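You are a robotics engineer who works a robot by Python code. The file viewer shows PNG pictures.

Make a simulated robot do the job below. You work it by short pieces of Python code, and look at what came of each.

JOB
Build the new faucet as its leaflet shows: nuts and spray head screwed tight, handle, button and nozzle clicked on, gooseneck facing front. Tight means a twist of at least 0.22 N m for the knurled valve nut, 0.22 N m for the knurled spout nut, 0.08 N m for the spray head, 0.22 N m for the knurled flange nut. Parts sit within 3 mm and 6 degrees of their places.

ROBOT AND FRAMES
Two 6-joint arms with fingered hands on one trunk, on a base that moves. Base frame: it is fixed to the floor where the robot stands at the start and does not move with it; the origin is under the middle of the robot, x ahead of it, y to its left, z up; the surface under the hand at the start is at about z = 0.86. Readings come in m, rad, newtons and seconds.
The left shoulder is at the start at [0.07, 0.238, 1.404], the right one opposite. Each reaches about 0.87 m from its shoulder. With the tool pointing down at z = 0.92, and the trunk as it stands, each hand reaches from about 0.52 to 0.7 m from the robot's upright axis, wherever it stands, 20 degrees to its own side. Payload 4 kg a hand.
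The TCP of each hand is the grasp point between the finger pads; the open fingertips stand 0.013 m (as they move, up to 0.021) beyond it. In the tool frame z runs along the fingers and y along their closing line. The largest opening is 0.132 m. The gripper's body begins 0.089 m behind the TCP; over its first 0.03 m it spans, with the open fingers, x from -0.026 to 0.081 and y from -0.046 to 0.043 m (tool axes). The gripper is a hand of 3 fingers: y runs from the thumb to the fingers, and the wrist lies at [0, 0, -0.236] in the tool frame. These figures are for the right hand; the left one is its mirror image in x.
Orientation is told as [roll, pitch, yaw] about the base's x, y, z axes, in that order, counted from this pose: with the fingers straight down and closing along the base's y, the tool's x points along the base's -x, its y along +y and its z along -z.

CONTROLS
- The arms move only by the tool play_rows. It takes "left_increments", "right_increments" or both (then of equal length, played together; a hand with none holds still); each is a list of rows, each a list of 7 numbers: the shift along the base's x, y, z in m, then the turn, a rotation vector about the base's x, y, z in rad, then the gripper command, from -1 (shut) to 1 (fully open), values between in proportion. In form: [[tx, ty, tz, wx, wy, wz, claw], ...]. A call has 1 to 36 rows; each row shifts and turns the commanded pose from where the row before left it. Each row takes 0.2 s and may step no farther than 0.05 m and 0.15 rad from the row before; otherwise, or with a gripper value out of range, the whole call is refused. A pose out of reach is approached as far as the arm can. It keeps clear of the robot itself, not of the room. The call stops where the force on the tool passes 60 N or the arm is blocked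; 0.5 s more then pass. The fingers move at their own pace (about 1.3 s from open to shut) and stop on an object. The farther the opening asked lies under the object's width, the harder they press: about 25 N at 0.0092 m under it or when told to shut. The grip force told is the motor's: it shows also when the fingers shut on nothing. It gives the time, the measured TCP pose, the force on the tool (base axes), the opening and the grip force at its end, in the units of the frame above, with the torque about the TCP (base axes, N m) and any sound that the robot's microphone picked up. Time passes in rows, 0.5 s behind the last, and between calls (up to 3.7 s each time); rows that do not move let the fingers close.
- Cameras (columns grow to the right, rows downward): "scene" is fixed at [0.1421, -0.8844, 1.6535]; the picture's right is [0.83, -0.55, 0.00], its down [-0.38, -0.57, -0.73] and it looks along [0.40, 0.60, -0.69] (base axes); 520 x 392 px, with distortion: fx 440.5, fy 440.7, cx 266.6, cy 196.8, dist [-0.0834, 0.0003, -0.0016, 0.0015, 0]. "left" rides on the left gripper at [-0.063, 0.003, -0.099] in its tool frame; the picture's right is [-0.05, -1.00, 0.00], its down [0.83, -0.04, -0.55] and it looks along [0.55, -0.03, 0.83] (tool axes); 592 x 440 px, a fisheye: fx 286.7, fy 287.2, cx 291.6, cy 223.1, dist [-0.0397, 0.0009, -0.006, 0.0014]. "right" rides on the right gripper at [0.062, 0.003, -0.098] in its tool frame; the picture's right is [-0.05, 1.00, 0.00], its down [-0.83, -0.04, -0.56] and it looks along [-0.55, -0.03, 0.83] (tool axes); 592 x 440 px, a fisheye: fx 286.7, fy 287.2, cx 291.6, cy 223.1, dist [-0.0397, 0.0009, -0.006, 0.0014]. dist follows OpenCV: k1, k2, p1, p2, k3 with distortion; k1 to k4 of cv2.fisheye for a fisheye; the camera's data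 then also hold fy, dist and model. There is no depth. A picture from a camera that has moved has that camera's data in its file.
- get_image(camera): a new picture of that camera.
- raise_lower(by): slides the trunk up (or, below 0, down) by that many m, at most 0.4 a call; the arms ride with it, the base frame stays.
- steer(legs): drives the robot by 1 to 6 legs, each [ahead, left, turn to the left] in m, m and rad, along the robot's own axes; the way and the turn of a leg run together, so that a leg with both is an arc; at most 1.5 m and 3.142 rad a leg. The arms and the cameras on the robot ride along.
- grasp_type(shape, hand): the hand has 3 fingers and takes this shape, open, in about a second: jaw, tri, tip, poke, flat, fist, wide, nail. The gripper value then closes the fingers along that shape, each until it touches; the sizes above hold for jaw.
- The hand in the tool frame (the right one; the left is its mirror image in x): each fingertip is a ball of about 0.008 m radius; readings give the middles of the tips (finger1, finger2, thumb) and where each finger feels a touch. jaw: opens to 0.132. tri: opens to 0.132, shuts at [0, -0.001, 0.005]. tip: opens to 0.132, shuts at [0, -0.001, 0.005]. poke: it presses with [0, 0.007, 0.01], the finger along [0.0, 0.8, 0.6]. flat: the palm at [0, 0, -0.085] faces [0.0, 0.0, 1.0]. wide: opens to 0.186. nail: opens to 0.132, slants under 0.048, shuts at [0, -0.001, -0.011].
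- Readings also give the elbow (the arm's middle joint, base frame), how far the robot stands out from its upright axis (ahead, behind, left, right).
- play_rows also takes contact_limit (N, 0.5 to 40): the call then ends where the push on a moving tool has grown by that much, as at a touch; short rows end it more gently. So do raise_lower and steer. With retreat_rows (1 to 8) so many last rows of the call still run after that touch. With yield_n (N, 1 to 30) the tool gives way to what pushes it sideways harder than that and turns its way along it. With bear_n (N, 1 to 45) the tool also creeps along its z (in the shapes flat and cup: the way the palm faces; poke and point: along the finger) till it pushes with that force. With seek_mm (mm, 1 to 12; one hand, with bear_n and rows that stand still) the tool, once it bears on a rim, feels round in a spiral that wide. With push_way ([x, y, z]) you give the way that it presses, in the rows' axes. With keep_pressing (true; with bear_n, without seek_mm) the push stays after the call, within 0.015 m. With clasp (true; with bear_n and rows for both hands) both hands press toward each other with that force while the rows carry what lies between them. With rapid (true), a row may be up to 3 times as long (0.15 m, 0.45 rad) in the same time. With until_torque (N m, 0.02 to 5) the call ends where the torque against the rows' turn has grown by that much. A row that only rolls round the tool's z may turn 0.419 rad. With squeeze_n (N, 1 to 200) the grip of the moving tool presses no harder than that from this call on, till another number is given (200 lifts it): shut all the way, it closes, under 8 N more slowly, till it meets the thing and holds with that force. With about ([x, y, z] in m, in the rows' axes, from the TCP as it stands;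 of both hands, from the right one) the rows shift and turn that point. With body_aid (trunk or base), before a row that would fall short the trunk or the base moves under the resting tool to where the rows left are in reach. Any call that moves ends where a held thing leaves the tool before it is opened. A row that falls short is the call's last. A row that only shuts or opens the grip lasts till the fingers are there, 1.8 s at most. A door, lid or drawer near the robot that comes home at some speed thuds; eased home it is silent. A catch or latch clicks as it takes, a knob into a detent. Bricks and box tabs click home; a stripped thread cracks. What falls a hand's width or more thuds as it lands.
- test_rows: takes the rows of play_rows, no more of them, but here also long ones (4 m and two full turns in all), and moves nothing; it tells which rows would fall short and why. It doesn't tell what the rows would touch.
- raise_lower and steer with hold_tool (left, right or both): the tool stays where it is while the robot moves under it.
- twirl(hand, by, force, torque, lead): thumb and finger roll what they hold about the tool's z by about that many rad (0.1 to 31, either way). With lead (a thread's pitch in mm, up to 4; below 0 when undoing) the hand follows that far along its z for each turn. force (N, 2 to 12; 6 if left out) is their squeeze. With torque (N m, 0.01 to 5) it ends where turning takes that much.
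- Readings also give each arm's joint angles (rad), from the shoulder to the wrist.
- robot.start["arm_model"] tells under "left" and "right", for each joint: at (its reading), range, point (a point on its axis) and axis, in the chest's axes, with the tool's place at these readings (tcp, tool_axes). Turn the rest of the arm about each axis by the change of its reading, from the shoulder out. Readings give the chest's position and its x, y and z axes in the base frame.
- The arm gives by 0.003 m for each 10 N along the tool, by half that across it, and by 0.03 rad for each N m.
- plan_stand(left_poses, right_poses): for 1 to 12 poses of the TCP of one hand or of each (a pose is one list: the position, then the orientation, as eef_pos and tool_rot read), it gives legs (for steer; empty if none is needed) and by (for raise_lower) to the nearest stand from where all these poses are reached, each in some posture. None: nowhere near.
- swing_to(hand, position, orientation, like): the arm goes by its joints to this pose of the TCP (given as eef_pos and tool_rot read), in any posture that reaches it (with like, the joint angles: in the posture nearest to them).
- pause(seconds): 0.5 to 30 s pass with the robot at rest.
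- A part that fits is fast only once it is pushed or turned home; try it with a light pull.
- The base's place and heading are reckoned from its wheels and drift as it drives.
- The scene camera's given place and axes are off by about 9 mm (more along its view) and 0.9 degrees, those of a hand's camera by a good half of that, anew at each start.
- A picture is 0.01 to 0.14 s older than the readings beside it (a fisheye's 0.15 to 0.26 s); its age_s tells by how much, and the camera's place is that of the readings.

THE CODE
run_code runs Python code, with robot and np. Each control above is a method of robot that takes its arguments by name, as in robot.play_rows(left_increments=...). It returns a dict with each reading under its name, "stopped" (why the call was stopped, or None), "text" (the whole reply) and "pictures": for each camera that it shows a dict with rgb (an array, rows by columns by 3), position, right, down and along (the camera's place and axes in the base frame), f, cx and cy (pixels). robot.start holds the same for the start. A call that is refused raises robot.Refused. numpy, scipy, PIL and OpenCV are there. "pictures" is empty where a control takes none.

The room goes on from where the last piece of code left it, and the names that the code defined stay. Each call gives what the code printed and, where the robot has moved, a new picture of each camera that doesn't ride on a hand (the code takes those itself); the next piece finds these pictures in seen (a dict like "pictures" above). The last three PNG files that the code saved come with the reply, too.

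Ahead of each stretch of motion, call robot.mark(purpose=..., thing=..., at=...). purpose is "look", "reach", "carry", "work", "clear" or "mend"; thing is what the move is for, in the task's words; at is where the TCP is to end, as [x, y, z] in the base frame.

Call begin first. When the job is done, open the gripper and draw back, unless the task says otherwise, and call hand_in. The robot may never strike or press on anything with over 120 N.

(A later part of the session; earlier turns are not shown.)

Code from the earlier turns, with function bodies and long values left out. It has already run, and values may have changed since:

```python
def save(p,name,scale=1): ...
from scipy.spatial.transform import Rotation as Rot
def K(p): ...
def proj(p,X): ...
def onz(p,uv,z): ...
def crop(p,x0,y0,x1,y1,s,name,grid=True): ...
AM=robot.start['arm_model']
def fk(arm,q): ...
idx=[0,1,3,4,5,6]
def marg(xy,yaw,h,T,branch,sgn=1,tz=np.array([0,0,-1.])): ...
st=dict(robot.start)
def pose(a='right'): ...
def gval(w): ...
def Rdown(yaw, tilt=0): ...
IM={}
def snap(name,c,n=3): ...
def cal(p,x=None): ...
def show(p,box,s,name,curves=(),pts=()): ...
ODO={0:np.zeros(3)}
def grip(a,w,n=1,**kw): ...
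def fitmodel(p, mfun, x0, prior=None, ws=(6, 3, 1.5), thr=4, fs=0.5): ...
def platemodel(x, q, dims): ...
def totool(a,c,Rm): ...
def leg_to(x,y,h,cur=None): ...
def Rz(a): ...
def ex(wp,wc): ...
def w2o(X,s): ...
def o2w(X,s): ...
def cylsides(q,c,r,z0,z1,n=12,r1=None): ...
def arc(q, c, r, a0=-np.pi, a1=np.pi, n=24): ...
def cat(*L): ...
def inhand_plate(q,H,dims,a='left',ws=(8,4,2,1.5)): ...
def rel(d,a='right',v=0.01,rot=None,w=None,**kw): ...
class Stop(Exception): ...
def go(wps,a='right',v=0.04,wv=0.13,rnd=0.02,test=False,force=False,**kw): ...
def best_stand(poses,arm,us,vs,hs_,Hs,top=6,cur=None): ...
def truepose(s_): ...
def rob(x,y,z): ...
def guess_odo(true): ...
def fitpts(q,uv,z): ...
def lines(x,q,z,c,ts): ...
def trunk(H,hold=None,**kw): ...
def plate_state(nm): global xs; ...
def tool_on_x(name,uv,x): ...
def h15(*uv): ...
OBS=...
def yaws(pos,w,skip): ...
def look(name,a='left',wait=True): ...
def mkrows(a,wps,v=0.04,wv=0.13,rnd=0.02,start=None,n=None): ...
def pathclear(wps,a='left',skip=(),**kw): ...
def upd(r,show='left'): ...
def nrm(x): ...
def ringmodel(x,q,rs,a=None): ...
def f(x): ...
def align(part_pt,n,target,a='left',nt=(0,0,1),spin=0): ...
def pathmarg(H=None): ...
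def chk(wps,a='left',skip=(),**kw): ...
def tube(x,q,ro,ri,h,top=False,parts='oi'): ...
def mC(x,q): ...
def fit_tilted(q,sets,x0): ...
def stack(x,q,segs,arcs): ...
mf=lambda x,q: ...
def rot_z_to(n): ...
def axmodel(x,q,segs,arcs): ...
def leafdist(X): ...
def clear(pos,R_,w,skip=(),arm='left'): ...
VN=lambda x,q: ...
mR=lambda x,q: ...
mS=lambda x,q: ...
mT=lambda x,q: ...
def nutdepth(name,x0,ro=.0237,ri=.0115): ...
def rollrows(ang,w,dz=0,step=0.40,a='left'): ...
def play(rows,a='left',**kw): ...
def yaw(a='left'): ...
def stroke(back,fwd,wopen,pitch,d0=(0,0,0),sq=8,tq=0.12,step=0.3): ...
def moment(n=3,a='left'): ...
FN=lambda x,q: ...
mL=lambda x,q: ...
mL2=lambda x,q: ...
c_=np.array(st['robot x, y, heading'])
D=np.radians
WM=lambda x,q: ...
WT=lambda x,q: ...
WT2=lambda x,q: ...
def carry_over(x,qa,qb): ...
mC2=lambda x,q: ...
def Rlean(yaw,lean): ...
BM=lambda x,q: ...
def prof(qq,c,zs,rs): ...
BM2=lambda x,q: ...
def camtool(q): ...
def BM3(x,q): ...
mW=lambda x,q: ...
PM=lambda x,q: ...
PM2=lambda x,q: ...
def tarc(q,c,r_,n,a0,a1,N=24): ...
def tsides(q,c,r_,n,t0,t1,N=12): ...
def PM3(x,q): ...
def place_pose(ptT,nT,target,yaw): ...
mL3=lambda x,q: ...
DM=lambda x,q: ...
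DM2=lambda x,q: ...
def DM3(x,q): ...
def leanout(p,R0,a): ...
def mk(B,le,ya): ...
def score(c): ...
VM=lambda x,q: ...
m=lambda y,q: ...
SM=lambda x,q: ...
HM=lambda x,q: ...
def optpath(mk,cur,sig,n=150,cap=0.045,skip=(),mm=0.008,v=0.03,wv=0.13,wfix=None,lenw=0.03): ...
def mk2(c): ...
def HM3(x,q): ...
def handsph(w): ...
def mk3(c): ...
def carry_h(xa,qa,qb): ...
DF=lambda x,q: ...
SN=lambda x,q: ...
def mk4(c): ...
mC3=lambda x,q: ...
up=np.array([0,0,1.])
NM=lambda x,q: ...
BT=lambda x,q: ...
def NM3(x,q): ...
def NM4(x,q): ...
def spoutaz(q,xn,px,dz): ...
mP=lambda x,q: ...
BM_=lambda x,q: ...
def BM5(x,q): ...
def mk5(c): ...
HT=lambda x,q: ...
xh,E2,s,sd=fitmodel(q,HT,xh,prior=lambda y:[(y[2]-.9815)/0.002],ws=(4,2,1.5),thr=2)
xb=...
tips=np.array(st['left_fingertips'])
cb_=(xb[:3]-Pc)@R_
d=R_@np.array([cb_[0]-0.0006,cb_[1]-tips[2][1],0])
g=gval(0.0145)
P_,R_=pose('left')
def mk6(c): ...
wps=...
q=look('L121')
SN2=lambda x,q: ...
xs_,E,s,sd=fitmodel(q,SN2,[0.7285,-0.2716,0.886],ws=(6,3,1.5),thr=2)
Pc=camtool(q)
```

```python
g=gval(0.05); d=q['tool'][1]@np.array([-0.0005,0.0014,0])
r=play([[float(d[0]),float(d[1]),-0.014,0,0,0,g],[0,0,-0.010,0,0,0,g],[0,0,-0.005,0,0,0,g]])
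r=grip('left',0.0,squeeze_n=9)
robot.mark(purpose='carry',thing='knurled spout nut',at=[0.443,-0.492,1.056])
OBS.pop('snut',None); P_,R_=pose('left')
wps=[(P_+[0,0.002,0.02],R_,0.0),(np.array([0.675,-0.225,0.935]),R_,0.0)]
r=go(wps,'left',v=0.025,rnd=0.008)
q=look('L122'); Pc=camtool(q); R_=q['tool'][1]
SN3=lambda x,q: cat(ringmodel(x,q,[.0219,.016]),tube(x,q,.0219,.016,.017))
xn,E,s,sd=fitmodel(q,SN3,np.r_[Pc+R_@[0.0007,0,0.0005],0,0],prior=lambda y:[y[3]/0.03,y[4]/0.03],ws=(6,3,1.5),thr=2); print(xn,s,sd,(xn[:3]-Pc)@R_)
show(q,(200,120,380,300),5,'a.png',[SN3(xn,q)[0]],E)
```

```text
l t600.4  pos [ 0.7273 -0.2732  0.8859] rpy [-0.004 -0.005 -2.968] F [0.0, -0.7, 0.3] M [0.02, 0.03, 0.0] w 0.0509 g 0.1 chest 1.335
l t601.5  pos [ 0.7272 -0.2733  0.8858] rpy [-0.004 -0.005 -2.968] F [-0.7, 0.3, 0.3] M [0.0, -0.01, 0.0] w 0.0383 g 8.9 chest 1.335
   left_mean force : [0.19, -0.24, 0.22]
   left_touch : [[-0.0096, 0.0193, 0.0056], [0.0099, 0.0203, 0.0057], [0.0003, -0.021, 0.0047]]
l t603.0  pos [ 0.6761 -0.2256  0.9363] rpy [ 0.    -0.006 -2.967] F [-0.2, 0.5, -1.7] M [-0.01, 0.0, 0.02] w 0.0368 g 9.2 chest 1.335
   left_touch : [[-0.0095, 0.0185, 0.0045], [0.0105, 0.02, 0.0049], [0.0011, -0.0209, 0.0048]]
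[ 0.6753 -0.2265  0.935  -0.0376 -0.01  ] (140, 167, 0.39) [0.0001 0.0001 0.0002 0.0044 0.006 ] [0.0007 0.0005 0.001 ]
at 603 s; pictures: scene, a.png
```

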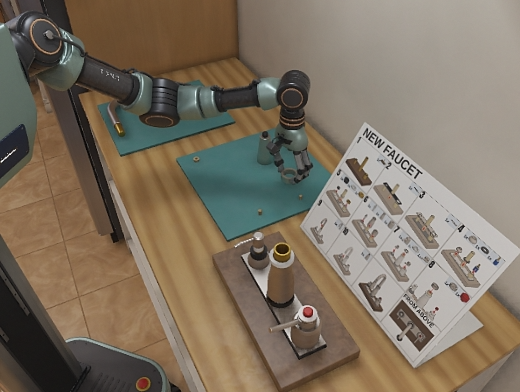

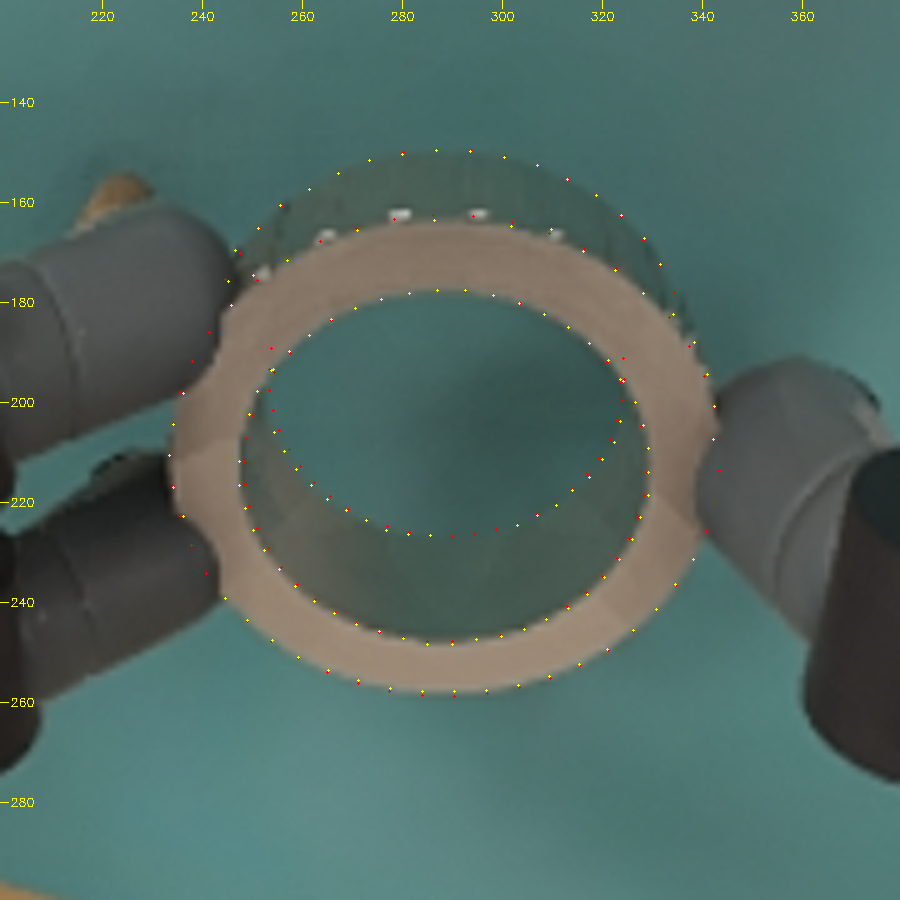

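```python
SN4=lambda x,q: cat(ringmodel(x,q,[.0219,.016]),tube(x,q,.0219,.016,x[5]))
xn,E,s,sd=fitmodel(q,SN4,np.r_[xn,.0165],prior=lambda y:[y[3]/0.02,y[4]/0.02],ws=(2,1.5),thr=2); print(xn,s,sd,(xn[:3]-Pc)@R_)
nT=nrm(xn)@R_; nT=nT*0.6+np.array([0,0,-0.4]); nT/=np.linalg.norm(nT); botT=(xn[:3]-nrm(xn)*xn[5]-Pc)@R_
r=trunk(1.485)
Pe,Re=place_pose(botT,nT,[0.4428,-0.4918,1.058],D(5))
wps=[(np.array([0.61,-0.33,1.09]),Rdown(D(250)),0.0),(np.array([0.535,-0.435,1.092]),Rdown(D(310)),0.0),(Pe+[0,0,0.016],Re,0.0),(Pe,Re,0.0)]
mkrows('left',wps,v=0.03,wv=0.145,rnd=0.012); print([int(1000*clear(p,R__,0.037)[0]) for p,R__,w in mkrows.path]); print((pathmarg()*1000).astype(int)); go(wps,'left',v=0.03,wv=0.145,rnd=0.012,test=True)
```

```text
[ 0.675  -0.2266  0.9356 -0.0129 -0.0013  0.0155] (158, 167, 0.35) [0.0001 0.0001 0.0002 0.0055 0.004  0.0002] [0.0003 0.0005 0.0003]
l t605.9  pos [ 0.6758 -0.2253  1.0838] rpy [ 0.    -0.006 -2.968] F [-0.4, 0.4, -0.5] M [0.03, 0.03, 0.0] w 0.0368 g 9.0 chest 1.485
   left_touch : [[-0.0101, 0.0191, 0.0053], [0.0099, 0.0203, 0.005], [0.0004, -0.0213, 0.0038]]
[99, 93, 89, 87, 86, 87, 90, 95, 103, 109, 116, 113, 100, 83, 69, 56, 44, 36, 30, 27, 27, 23, 13]
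[44 39 34 29 25 22 19 16 14 13 12 12 12 14 15 15 15 15 15 16 18 22 30]
23 every row is in reach
left fingertips at the last pose, as now bent (base frame): [[0.453, -0.466, 1.072], [0.429, -0.467, 1.071], [0.446, -0.52, 1.073]]
at 606 s; pictures: scene
```

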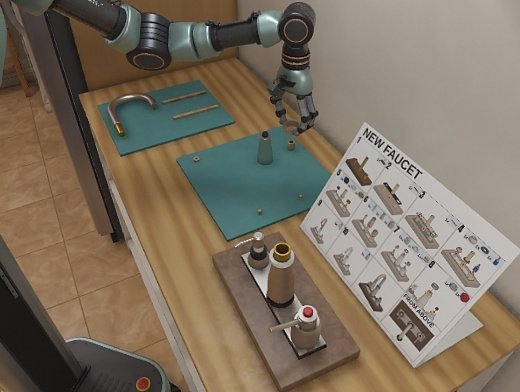

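```python
r=go(wps,'left',v=0.03,wv=0.145,rnd=0.012); print(st['left_joint angles'])
qa=q; xa=xn.copy(); q=look('L123')
xn,E,s,sd=fitmodel(q,SN4,np.r_[carry_over(xa,qa,q),xa[5]],prior=lambda y:[y[3]/0.02,y[4]/0.02,(y[5]-.0155)/.0002],ws=(3,1.5),thr=2); print(xn,s,sd)
mC4=lambda x,q: cat(arc(q,x[:3],.0154,np.pi-1.0,np.pi+1.0),arc(q,[x[0],x[1],x[2]-x[3]],.023,-1.2,1.2),arc(q,[x[0],x[1],x[2]-x[3]-.0078],.023,-1.2,1.2),arc(q,[x[0],x[1],.921],.026,-1.2,1.2))
xc,E2,s,sd=fitmodel(q,mC4,[0.4427,-0.492,1.051,.0177],prior=lambda y:[(y[2]-1.051)/0.001,(y[3]-.0177)/0.001],ws=(4,2,1.5)); print(xc,s,sd)
bot=xn[:3]-nrm(xn)*xn[5]; print(bot,xc[:2]-bot[:2])
show(q,(200,60,380,290),4,'a.png',[SN4(xn,q)[0],mC4(xc,q)[0]],E+E2)
```

```text
l t611.6  pos [ 0.4441 -0.4926  1.0777] rpy [ 0.001 -0.013  0.084] F [0.5, -0.6, -1.2] M [-0.04, 0.0, 0.0] w 0.0368 g 9.3 chest 1.485
   left_touch : [[-0.0101, 0.0192, 0.0052], [0.0106, 0.0197, 0.005], [0.001, -0.021, 0.0039]]
[0.588, -0.199, 0.0, 1.307, -0.187, -1.892, 2.635]
[ 0.4416 -0.4911  1.0776 -0.005   0.0021  0.0152] (166, 174, 0.3) [0.0001 0.0001 0.0002 0.0046 0.0036 0.0002]
[ 0.4436 -0.492   1.0516  0.0129] (68, 74, 0.28) [0.0002 0.0001 0.0003 0.0006]
[ 0.4416 -0.4911  1.0624] [ 0.0019 -0.0009]
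at 612 s; pictures: scene, a.png
```

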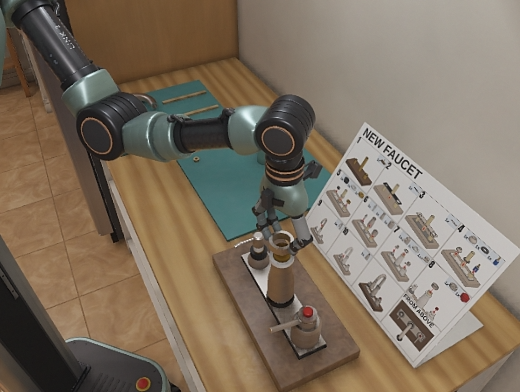

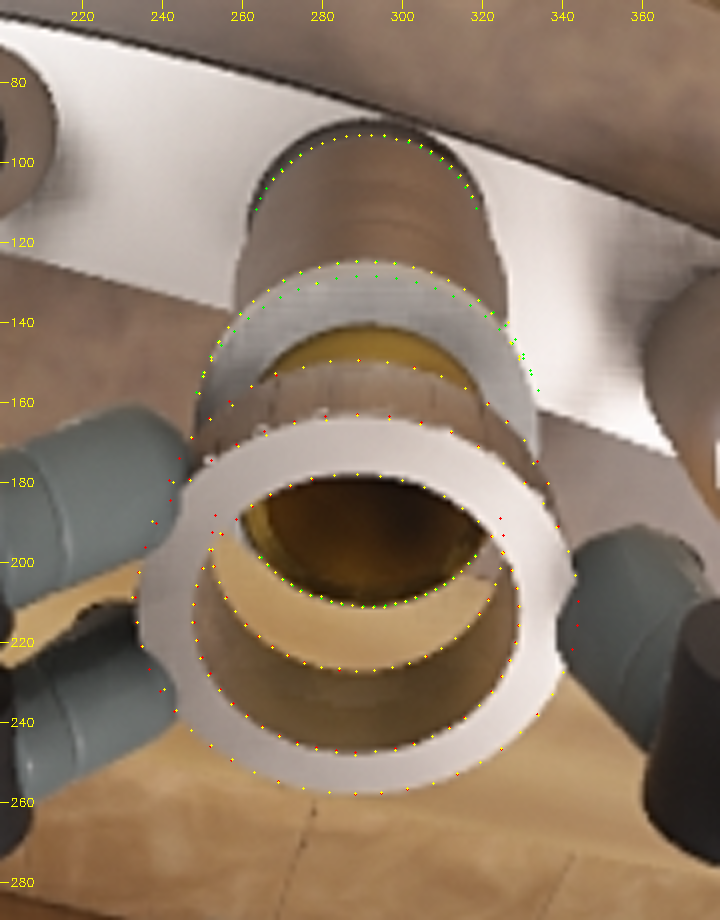

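```python
g=gval(0.0)
r=play([[0.0008,-0.0005,-0.004,0,0,0,g],[0.0007,-0.0003,-0.004,0,0,0,g]])
qa=q; xa=xn.copy(); q=look('L124')
xn,E,s,sd=fitmodel(q,SN4,np.r_[carry_over(xa,qa,q),xa[5]],prior=lambda y:[y[3]/0.02,y[4]/0.02,(y[5]-.0155)/.0002],ws=(3,1.5),thr=2); print(xn,s,sd)
mC5=lambda x,q: cat(arc(q,x[:3],.0154,np.pi-1.1,np.pi+1.1),arc(q,[x[0],x[1],x[2]-.0175],.0158,-0.8,0.8),arc(q,[x[0],x[1],.921],.026,-1.2,1.2))
xc,E2,s,sd=fitmodel(q,mC5,xc[:3],prior=lambda y:[(y[2]-1.051)/0.001],ws=(4,2,1.5)); print(xc,s,sd)
bot=xn[:3]-nrm(xn)*xn[5]; print(bot,xc[:2]-bot[:2])
show(q,(200,60,380,290),4,'a.png',[SN4(xn,q)[0],mC5(xc,q)[0]],E+E2)
```

```text
l t612.8  pos [ 0.4446 -0.4935  1.0694] rpy [ 0.003 -0.013  0.084] F [0.2, -0.4, -0.8] M [0.02, -0.02, 0.01] w 0.0368 g 9.4 chest 1.485
   left_touch : [[-0.01, 0.0189, 0.0051], [0.0103, 0.0202, 0.0052], [0.0011, -0.0207, 0.0043]]
[ 0.4414 -0.4924  1.0683 -0.0028  0.0035  0.0153] (165, 174, 0.29) [0.0001 0.0001 0.0002 0.0046 0.0038 0.0002]
[ 0.4423 -0.4922  1.0503] (59, 64, 0.32) [0.0001 0.0001 0.0003]
[ 0.4415 -0.4924  1.053 ] [0.0008 0.0002]
at 613 s; pictures: scene, a.png
```

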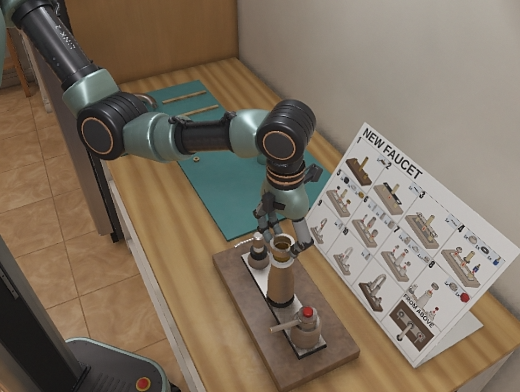

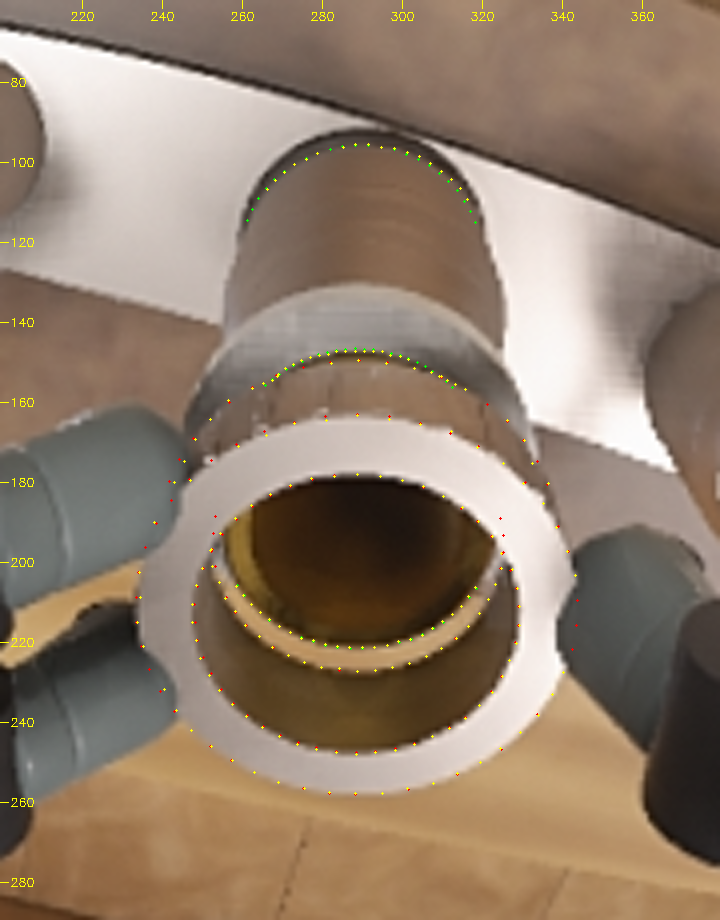

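```python
r=play([[0.0006,0.0001,-0.001,0,0,0,g]]+[[0,0,-0.0015,0,0,0,g]]*12,contact_limit=3.0)
qa=q; xa=xn.copy(); q=look('L125')
xn,E,s,sd=fitmodel(q,lambda x,q: ringmodel(x,q,[.0219,.016]),carry_over(xa,qa,q),prior=lambda y:[y[3]/0.05,y[4]/0.05],ws=(3,1.5),thr=2); print(xn,s,sd)
crop(q,200,100,380,290,5,'a.png')
```

```text
l t616.5 STOP stopped in row 13 (left hand): the force on the tool changed by as much as was asked; the commanded pose now l pos [ 0.4446 -0.4927  1.0528] rpy [ 0.001 -0.016  0.086] F [0.8, -0.3, 0.7] M [0.03, -0.02, 0.01] w 0.0369 g 9.0 chest 1.485
   left_touch : [[-0.01, 0.0189, 0.0045], [0.0099, 0.0197, 0.005], [0.002, -0.0204, 0.0046]]
[ 0.4434 -0.4915  1.0537  0.0014  0.0023] (83, 87, 0.33) [0.0002 0.0001 0.0003 0.009  0.0074]
at 617 s; pictures: scene, a.png
```

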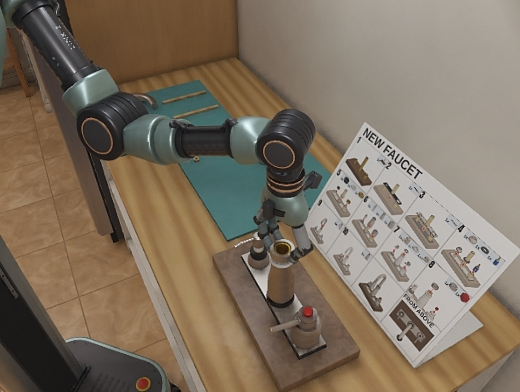

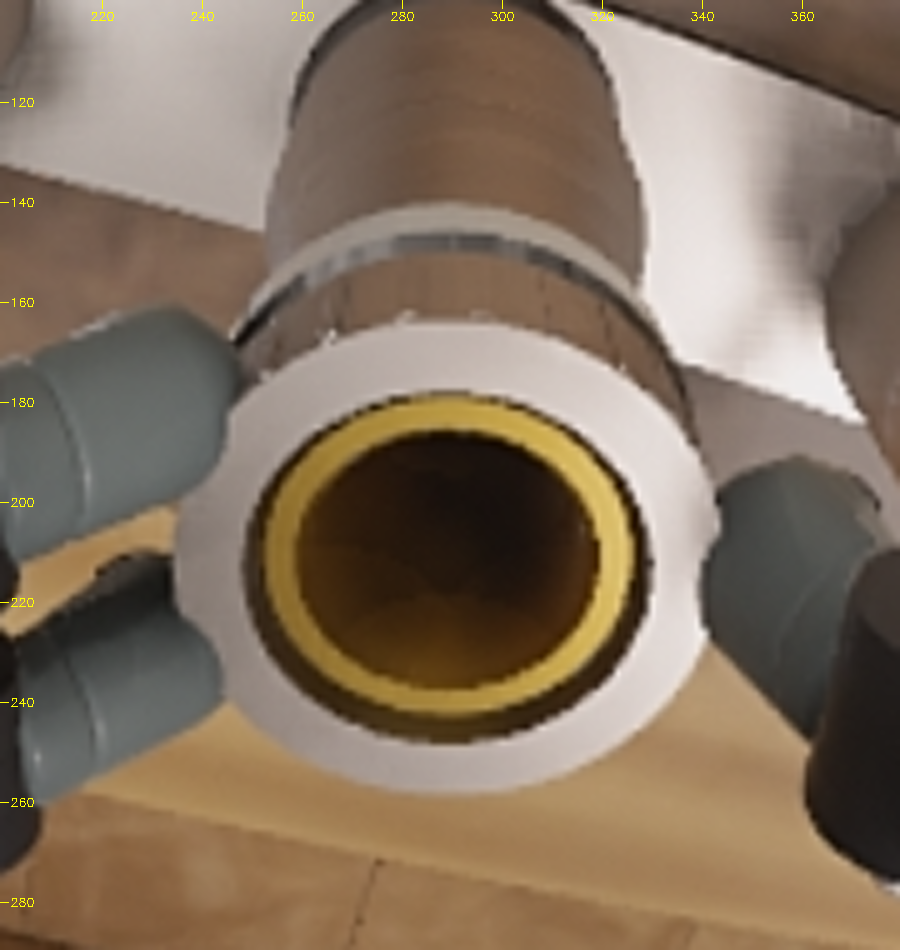

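```python
robot.mark(purpose='work',thing='knurled spout nut',at=[0.444,-0.492,1.048])
q0=st['left_joint angles'][6]
r=play(rollrows(5.4,0.0,-0.0015*5.4/2/np.pi-0.0003,0.3),until_torque=0.12)
print(q0-st['left_joint angles'][6], st['left_joint angles'])
if not r['stopped']:
    r=stroke(5.5,5.5,0.047,0.0015,sq=9,tq=0.12,step=0.3)
q=look('L126'); crop(q,200,100,380,290,5,'a.png')
```

```text
l t621.2  pos [ 0.4461 -0.4906  1.0513] rpy [ 0.003 -0.015  0.967] F [0.0, 2.1, 3.0] M [0.05, 0.03, 0.06] w 0.037 g 9.1 chest 1.486
   left_touch : [[-0.0095, 0.0203, 0.0048], [0.0103, 0.0201, 0.0057], [0.0009, -0.0208, 0.0046]]
5.396 [0.592, -0.187, 0.0, 1.223, -0.171, -1.826, -2.754]
l t627.2  pos [ 0.4455 -0.4929  1.0511] rpy [ 0.003 -0.008  0.186] F [-0.9, -0.6, 0.7] M [-0.04, 0.01, -0.02] w 0.0359 g 8.7 chest 1.485
   left_mean force : [-0.26, -0.05, 0.08]
   left_touch : [[-0.0088, 0.0194, 0.0047], [0.0092, 0.0198, 0.0052], [-0.0013, -0.0207, 0.0046]]
l t631.5  pos [ 0.4447 -0.4931  1.0492] rpy [ 0.002 -0.015  0.967] F [-1.4, 1.0, 0.5] M [-0.02, 0.02, 0.05] w 0.0365 g 8.4 chest 1.485
   left_touch : [[-0.0087, 0.0208, 0.005], [0.0088, 0.0196, 0.005], [-0.0008, -0.0201, 0.0043]]
   turned 5.50
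at 632 s; pictures: scene, a.png
```

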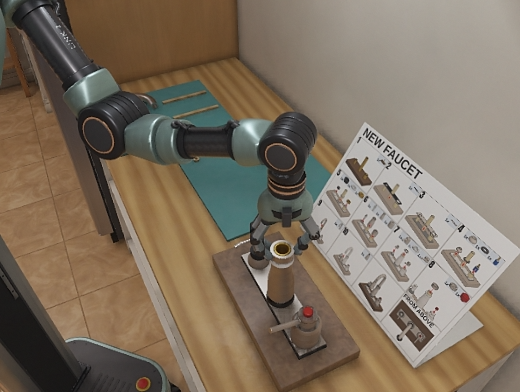

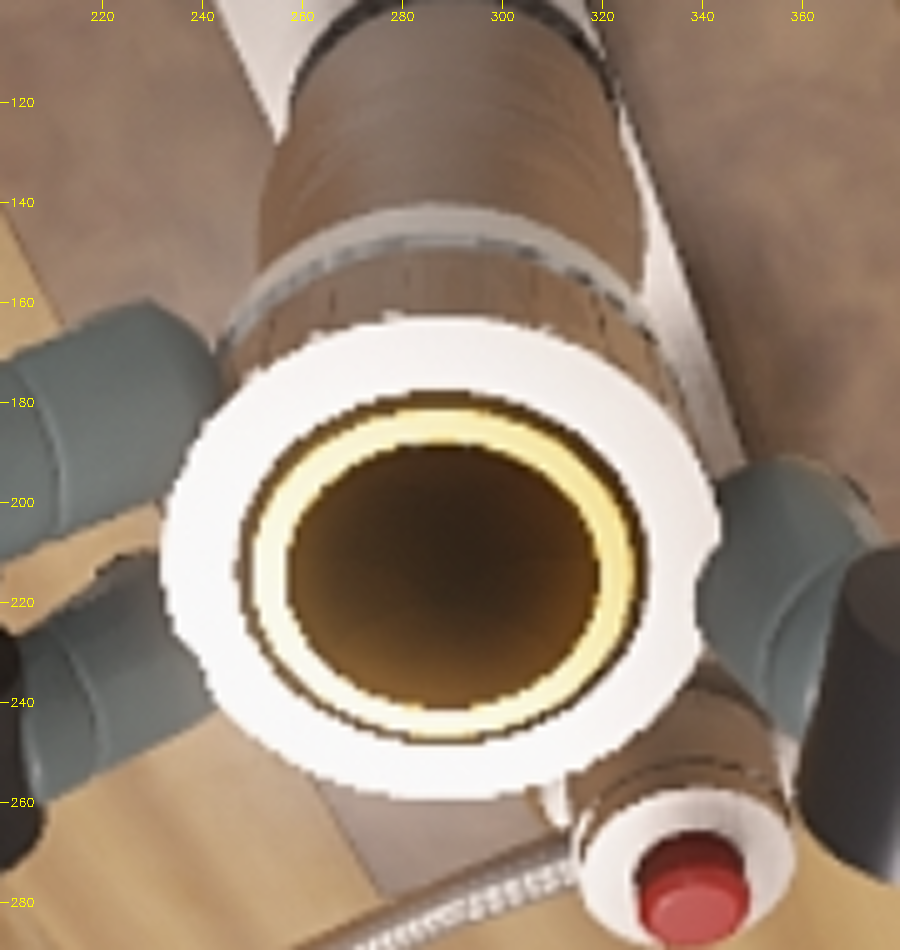

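```python
for i in range(2):
    r=stroke(5.5,5.5,0.047,0.0015,sq=9,tq=0.12,step=0.3 if i==0 else 0.22)
    if r['stopped']: break
q=look('L127'); crop(q,200,100,380,290,5,'a.png'); print(st['left_joint angles'],st['left_moment'])
```

```text
l t637.2  pos [ 0.4448 -0.493   1.0472] rpy [ 0.002 -0.008  0.186] F [0.0, -0.1, 0.3] M [0.0, 0.0, 0.03] w 0.0373 g 6.1 chest 1.485
   left_mean force : [-0.04, 0.22, 0.33]
   left_touch : [[-0.0084, 0.021, 0.005], [0.0082, 0.0227, 0.0058], [-0.0002, -0.0205, 0.0038]]
l t641.4  pos [ 0.4468 -0.4927  1.0462] rpy [ 0.002 -0.015  0.968] F [-0.6, 1.8, 0.8] M [0.03, 0.0, 0.0] w 0.0367 g 9.2 chest 1.485
   left_touch : [[-0.0088, 0.0215, 0.0048], [0.0084, 0.0221, 0.0047], [-0.0001, -0.0198, 0.0033]]
   turned 5.50
l t647.0  pos [ 0.4457 -0.4932  1.0477] rpy [ 0.004 -0.011  0.182] F [-0.2, 1.2, 0.5] M [0.01, 0.01, 0.01] w 0.0358 g 9.1 chest 1.485
   left_mean force : [0.14, 0.57, -0.07]
   left_touch : [[-0.0084, 0.0188, 0.0058], [0.0113, 0.0211, 0.0049], [0.0006, -0.0203, 0.004]]
l t650.6 STOP stopped in row 16 (left hand): the torque grew by the amount asked; the commanded pose is now the measured one pos [ 0.4429 -0.4922  1.0471] rpy [-0.005 -0.015 -2.993] F [-1.6, 0.9, 0.9] M [0.05, 0.0, -0.25] w 0.037 g 9.5 chest 1.485
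   left_touch : [[-0.0081, 0.0184, 0.0042], [0.011, 0.0201, 0.005], [0.001, -0.021, 0.0043]]
   turned 3.17
[0.585, -0.178, 0.0, 1.215, -0.141, -1.813, -0.429] [0.0, -0.01, -0.22]
at 651 s; pictures: scene, a.png
```

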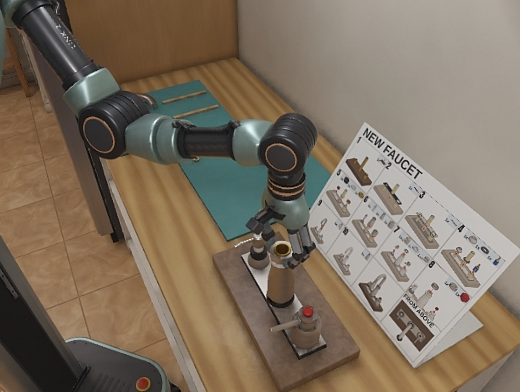

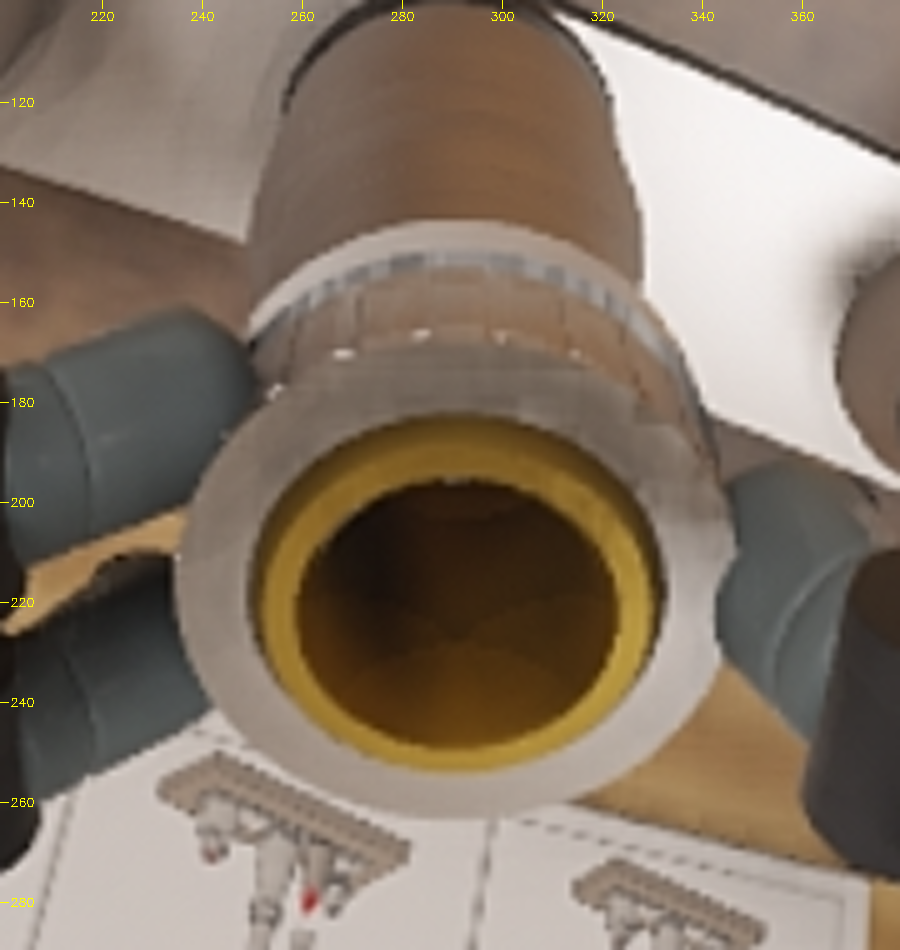

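```python
grip('left',0.0,squeeze_n=20); m0=moment(1); print(m0)
q0=st['left_joint angles'][6]
r=play(rollrows(0.9,0.0,0,0.025),until_torque=float(0.33-m0[2]))
print('turned',q0-st['left_joint angles'][6],moment(2))
```

```text
l t651.8  pos [ 0.4427 -0.492   1.047 ] rpy [-0.005 -0.015 -2.995] F [-2.5, 1.8, 1.2] M [-0.05, -0.02, -0.19] w 0.0358 g 19.7 chest 1.484
   left_mean force : [-1.99, 1.82, 1.12]
   left_touch : [[-0.0089, 0.0173, 0.0053], [0.0108, 0.0201, 0.005], [0.0007, -0.0209, 0.004]]
[ 0.    0.01 -0.18]
l t657.6 STOP stopped in row 19 (left hand): the torque grew by the amount asked; the commanded pose is now the measured one pos [ 0.4429 -0.4908  1.045 ] rpy [-0.01  -0.016  2.868] F [-2.0, 2.0, 0.3] M [-0.09, 0.02, 0.38] w 0.0356 g 20.1 chest 1.484
   left_touch : [[-0.0091, 0.018, 0.0051], [0.0098, 0.0199, 0.0051], [0.0012, -0.0205, 0.0024]]
turned 0.421 [-0.085  0.02   0.39 ]
at 659 s; pictures: scene
```

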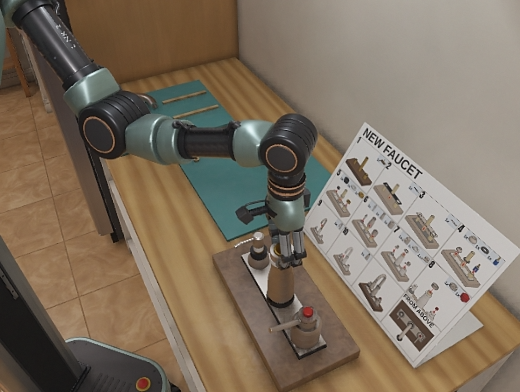

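```python
print({k:v for k,v in ODO.items()})
Gw=np.array([0.48,0.37,0.885])
for k,p in IM.items():
    if p['cam']=='scene': continue
    s_=p.get('stand',0)
    try: qq=cal(p)
    except Exception as e: continue
    X=w2o(Gw,s_); v=X-qq['position']; d=np.linalg.norm(v); el=np.degrees(np.arcsin(-v[2]/d)); u_=proj(qq,X)
    if v@qq['along']>0 and 30<u_[0]<560 and 15<u_[1]<425 and d<0.55: print(k,s_,round(d,3),round(el),u_.round())
S=cal(snap('S15','scene',8)); crop(S,95,80,175,145,12,'a.png')
```

```text
{0: array([0., 0., 0.]), 1: array([0.0093, 0.0216, 0.0392]), 2: array([0.0059, 0.0142, 0.0239]), 3: array([0.005 , 0.0181, 0.0339])}
L0 0 0.423 34 [ 82. 249.]
L1 0 0.273 39 [442. 263.]
L2 0 0.242 28 [458. 318.]
L3 0 0.259 34 [445. 292.]
L11 2 0.299 28 [531. 209.]
L12 2 0.283 23 [551. 233.]
L13 2 0.277 14 [560. 252.]
L53 3 0.478 15 [410. 404.]
L55 3 0.476 14 [217. 419.]
L71 3 0.518 12 [514. 371.]
L72 3 0.518 12 [514. 372.]
at 659 s; pictures: a.png
```

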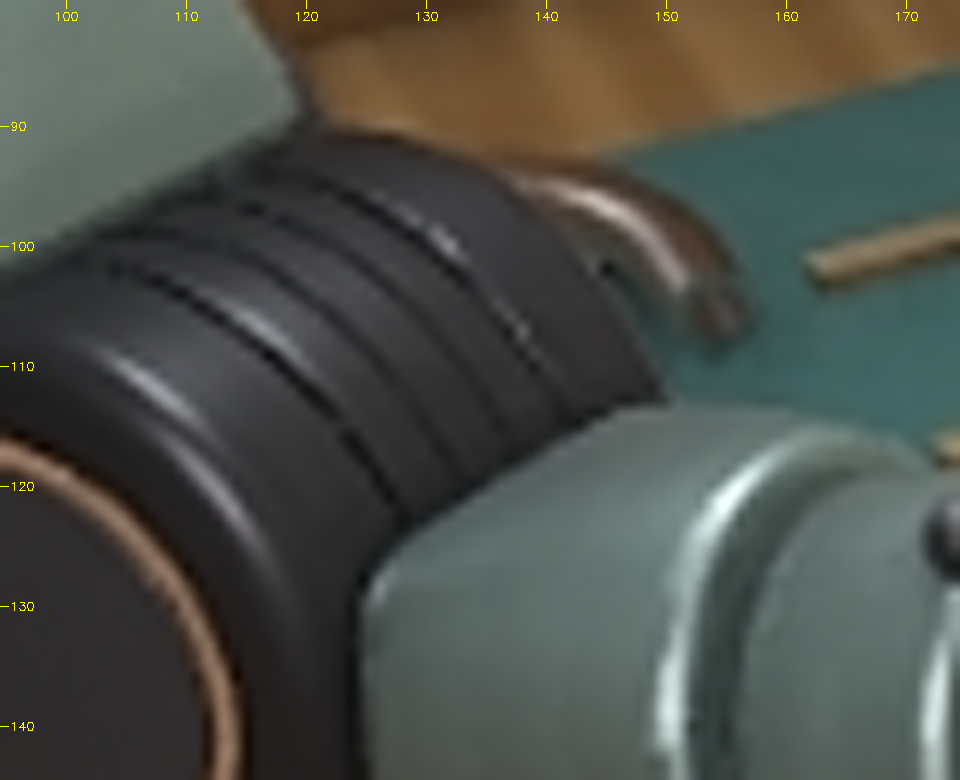

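```python
crop(IM['L1'],350,160,560,370,4,'a.png'); crop(IM['L0'],10,170,170,330,5,'b.png'); crop(IM['S14'],95,80,175,145,10,'c.png')
```

```text
at 659 s; pictures: a.png, b.png, c.png
```

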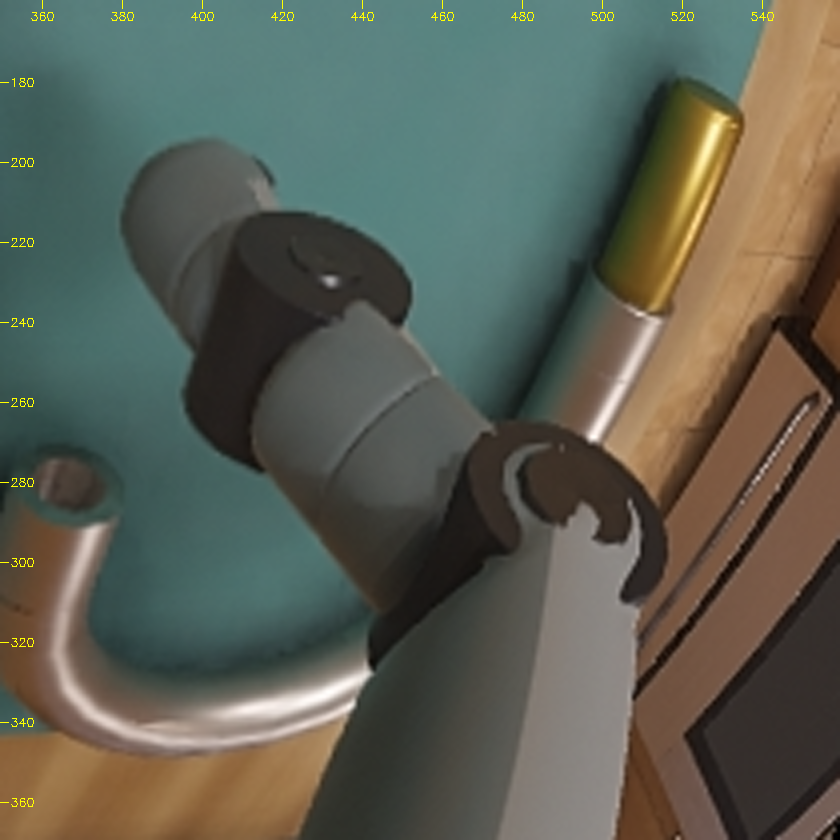

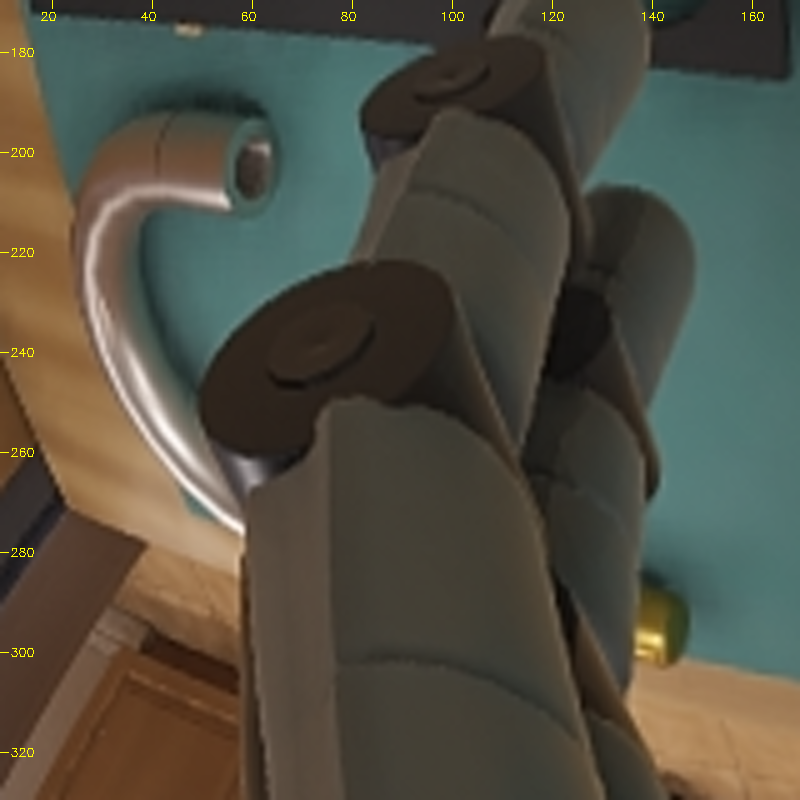

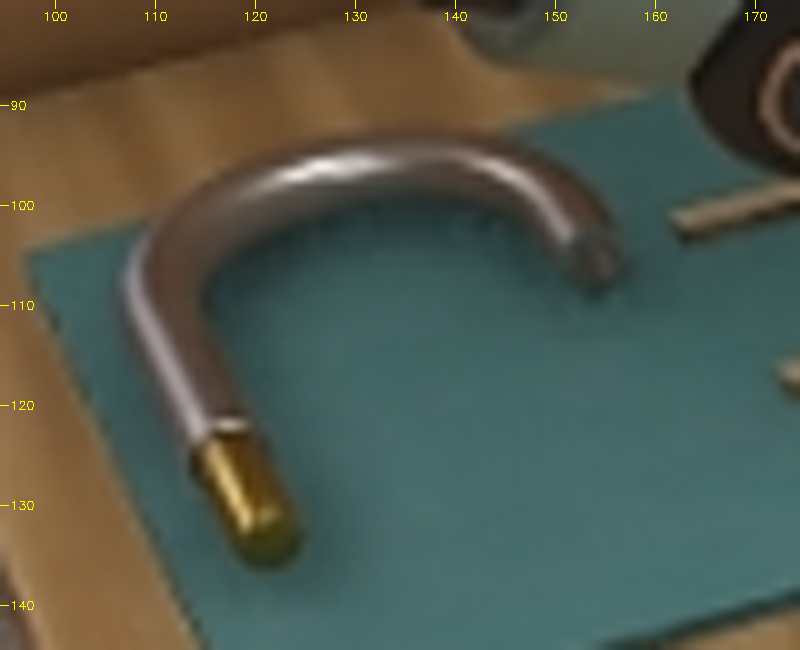

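```python
def gline(g_,N=40):
    # g_: Ls,Ll,Rb,Lo ; local coords (a towards spigot end, b towards outlet), origin = shoulder of spigot
    Ls,Ll,Rb,Lo=g_[:4]; C=[];T_=[]
    for t in np.linspace(0.004,Ll,10): C.append([-t,0,0]); T_.append([-1,0,0])
    for t in np.linspace(0.1,np.pi-0.1,22): C.append([-Ll-Rb*np.sin(t),Rb-Rb*np.cos(t),0]); T_.append([-np.cos(t),np.sin(t),0])
    for t in np.linspace(0,Lo-0.003,4): C.append([-Ll+t,2*Rb,0]); T_.append([1,0,0])
    return np.array(C),np.array(T_)
def gmodel(o,F,g_,q,ends=True):
    Ls,Ll,Rb,Lo,rt,rs=g_
    C,T_=gline(g_); C=o+C@F.T; T_=T_@F.T; rr=np.full(len(C),rt)
    C2=o+np.linspace(0.004,Ls-0.004,7)[:,None]*F[:,0]; C=np.r_[C,C2]; T_=np.r_[T_,np.tile(F[:,0],(7,1))]; rr=np.r_[rr,np.full(7,rs)]
    V=q['position']-C; V-=T_*(V*T_).sum(1,keepdims=True); d=np.linalg.norm(V,axis=1,keepdims=True); V/=d; N_=np.cross(T_,V); ca=rr[:,None]/d; sa=np.sqrt(1-ca**2)
    X=[C+rr[:,None]*(ca*V+sa*N_),C+rr[:,None]*(ca*V-sa*N_)]; TT=[T_,T_]
    if ends:
        a_=F[:,0]
        def ring(c,r_,a0,a1,n):
            v=q['position']-c; v-=a_*(v@a_); v/=np.linalg.norm(v); w=np.cross(a_,v); t=np.linspace(a0,a1,n)[:,None]
            X.append(c+r_*(np.cos(t)*v+np.sin(t)*w)); TT.append(-np.sin(t)*v+np.cos(t)*w)
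        co=o+F@np.array([-Ll+Lo,2*Rb,0])
        ring(o,rt,-1.2,1.2,7)
        if (q['position']-o-a_*Ls)@a_>0: ring(o+a_*Ls,rs-0.0007,np.pi-1.1,np.pi+1.1,7)
        else: ring(o+a_*Ls,rs-0.0007,-1.1,1.1,7)
        if (q['position']-co)@a_>0: ring(co,rt,0,6,14)
        else: ring(co,rt,-1.2,1.2,7)
    return np.concatenate(X),np.concatenate(TT)
def Fflat(an): a_=np.array([np.cos(an),np.sin(an),0]); return np.c_[a_,np.cross(up,a_),up]
GM=lambda x,q: gmodel(np.r_[x[0],x[1],.869+x[7]],Fflat(x[2]),x[3:9],q)
q1=cal(IM['L1']); q3=cal(IM['L3']); q2=cal(IM['L2'])
Pp=onz(q1,np.array([[526,186.],[507,232],[369,281],[350,311]]),0.882); print(Pp)
x0=np.r_[Pp[1,:2],np.arctan2(*(Pp[0]-Pp[1])[1::-1]),0.055,0.09,0.072,0.025,0.0128,0.0112]
show(q1,(330,160,560,370),4,'a.png',[GM(x0,q1)[0]]); print(x0)
```

```text
[[0.3993 0.2908 0.882 ]
 [0.4043 0.3422 0.882 ]
 [0.5489 0.3876 0.882 ]
 [0.5623 0.4297 0.882 ]]
[ 0.4043  0.3422 -1.6672  0.055   0.09    0.072   0.025   0.0128  0.0112]
at 659 s; pictures: a.png
```

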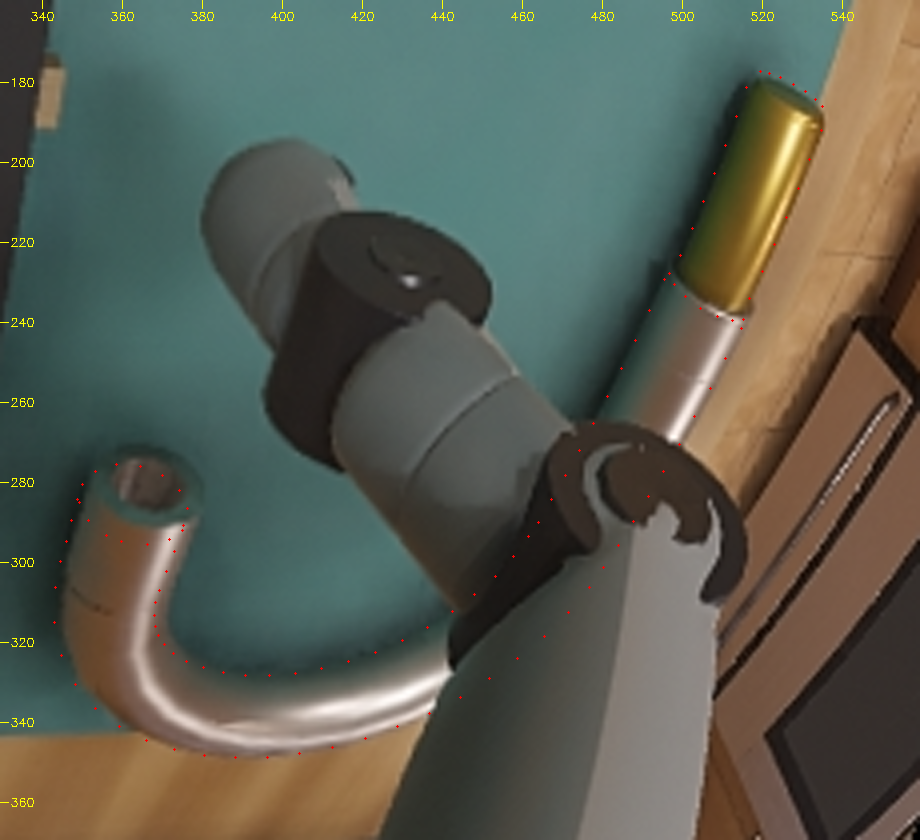

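```python
S14=cal(IM['S14'])
x0[6]=0.032
xg,E,s,sd=fitmodel([q1,q2,q3,S14],GM,x0,ws=(5,3,2,1.5),thr=3); print(xg,s,sd)
show(q1,(330,160,560,370),4,'a.png',[GM(xg,q1)[0]],E[:1]); show(S14,(95,80,175,145),10,'b.png',[GM(xg,S14)[0]],E[3:])
Fw=Fflat(xg[2]); ow=np.r_[xg[:2],.869+xg[7]]
print('odo',w2o(ow,3),np.degrees(xg[2]-ODO[3][2]))
```

```text
[ 0.4038  0.3415 -1.6977  0.0532  0.0932  0.0704  0.0274  0.0121  0.0106] (165, 222, 0.42) [0.0002 0.0003 0.0057 0.0004 0.0008 0.0003 0.0006 0.0001 0.0002]
odo [0.42   0.3264 0.8811] -99.21031221479339
at 659 s; pictures: a.png, b.png
```

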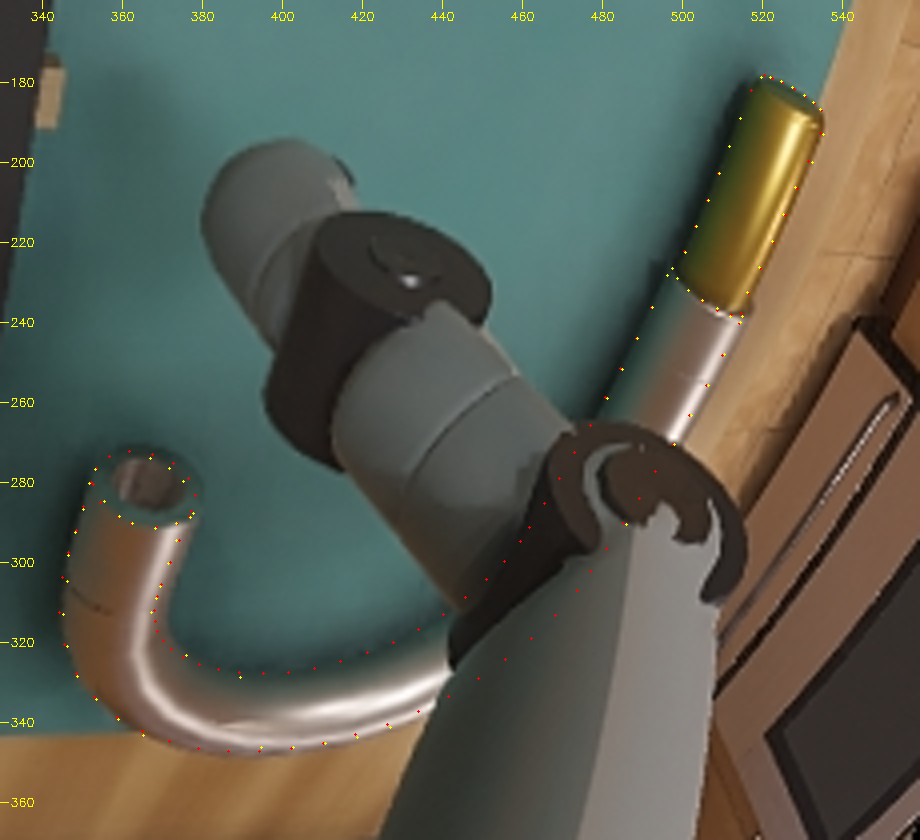

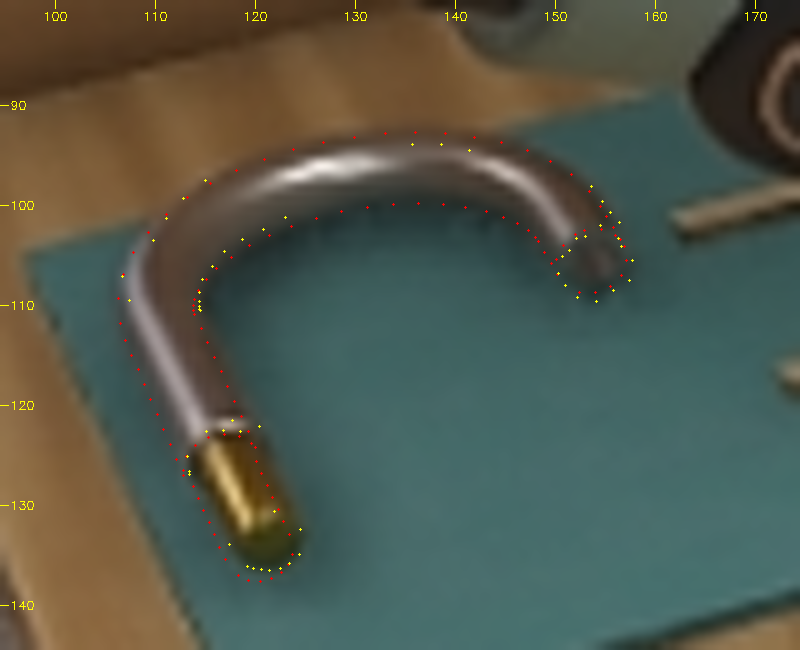

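```python
print(AM['left'].keys(), idx)
qz=np.zeros(7); p0,R0z,pts0=fk('left',qz); print(p0,R0z.round(3),pts0.round(4))
RNG=np.array(AM['left']['range'])
# zero-pose axes
def fkR(q):
    R_=np.eye(3); out=[]
    for i in range(7):
        a=np.array(AM['left']['axis'][i]); out.append(R_@a)
        if i!=2: R_=R_@Rot.from_rotvec(a/np.linalg.norm(a)*(q[i]-AM['left']['at'][i])).as_matrix()
    return np.array(out)
print(fkR(qz).round(3))
Rc=snap('R1','right',3); save(Rc,'a.png',2); print(pose('right'),st['stands out'])
```

```text
dict_keys(['at', 'range', 'point', 'axis', 'slides', 'tcp', 'tool_axes']) [0, 1, 3, 4, 5, 6]
[ 0.0685  0.2384 -0.8721] [[ 0.     1.     0.002]
 [ 1.     0.    -0.001]
 [-0.001  0.002 -1.   ]] [[ 0.0664  0.1698  0.0004]
 [ 0.0664  0.2396  0.0003]
 [ 0.0667  0.2395 -0.0958]
 [ 0.0972  0.2391 -0.3202]
 [ 0.0675  0.239  -0.4212]
 [ 0.068   0.2387 -0.6357]
 [ 0.0681  0.2387 -0.6907]]
[[ 0.    -1.     0.001]
 [ 1.     0.     0.003]
 [ 0.     0.     0.   ]
 [ 0.    -1.     0.001]
 [-0.002  0.001  1.   ]
 [-0.    -1.     0.001]
 [-0.002  0.001  1.   ]]
(array([-0.1282, -0.6428,  1.3479]), array([[-0.5978,  0.8016, -0.0004],
       [ 0.8016,  0.5978,  0.0022],
       [ 0.002 ,  0.001 , -1.    ]])) [0.636, 0.269, 0.299, 0.629]
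at 659 s; pictures: a.png
```

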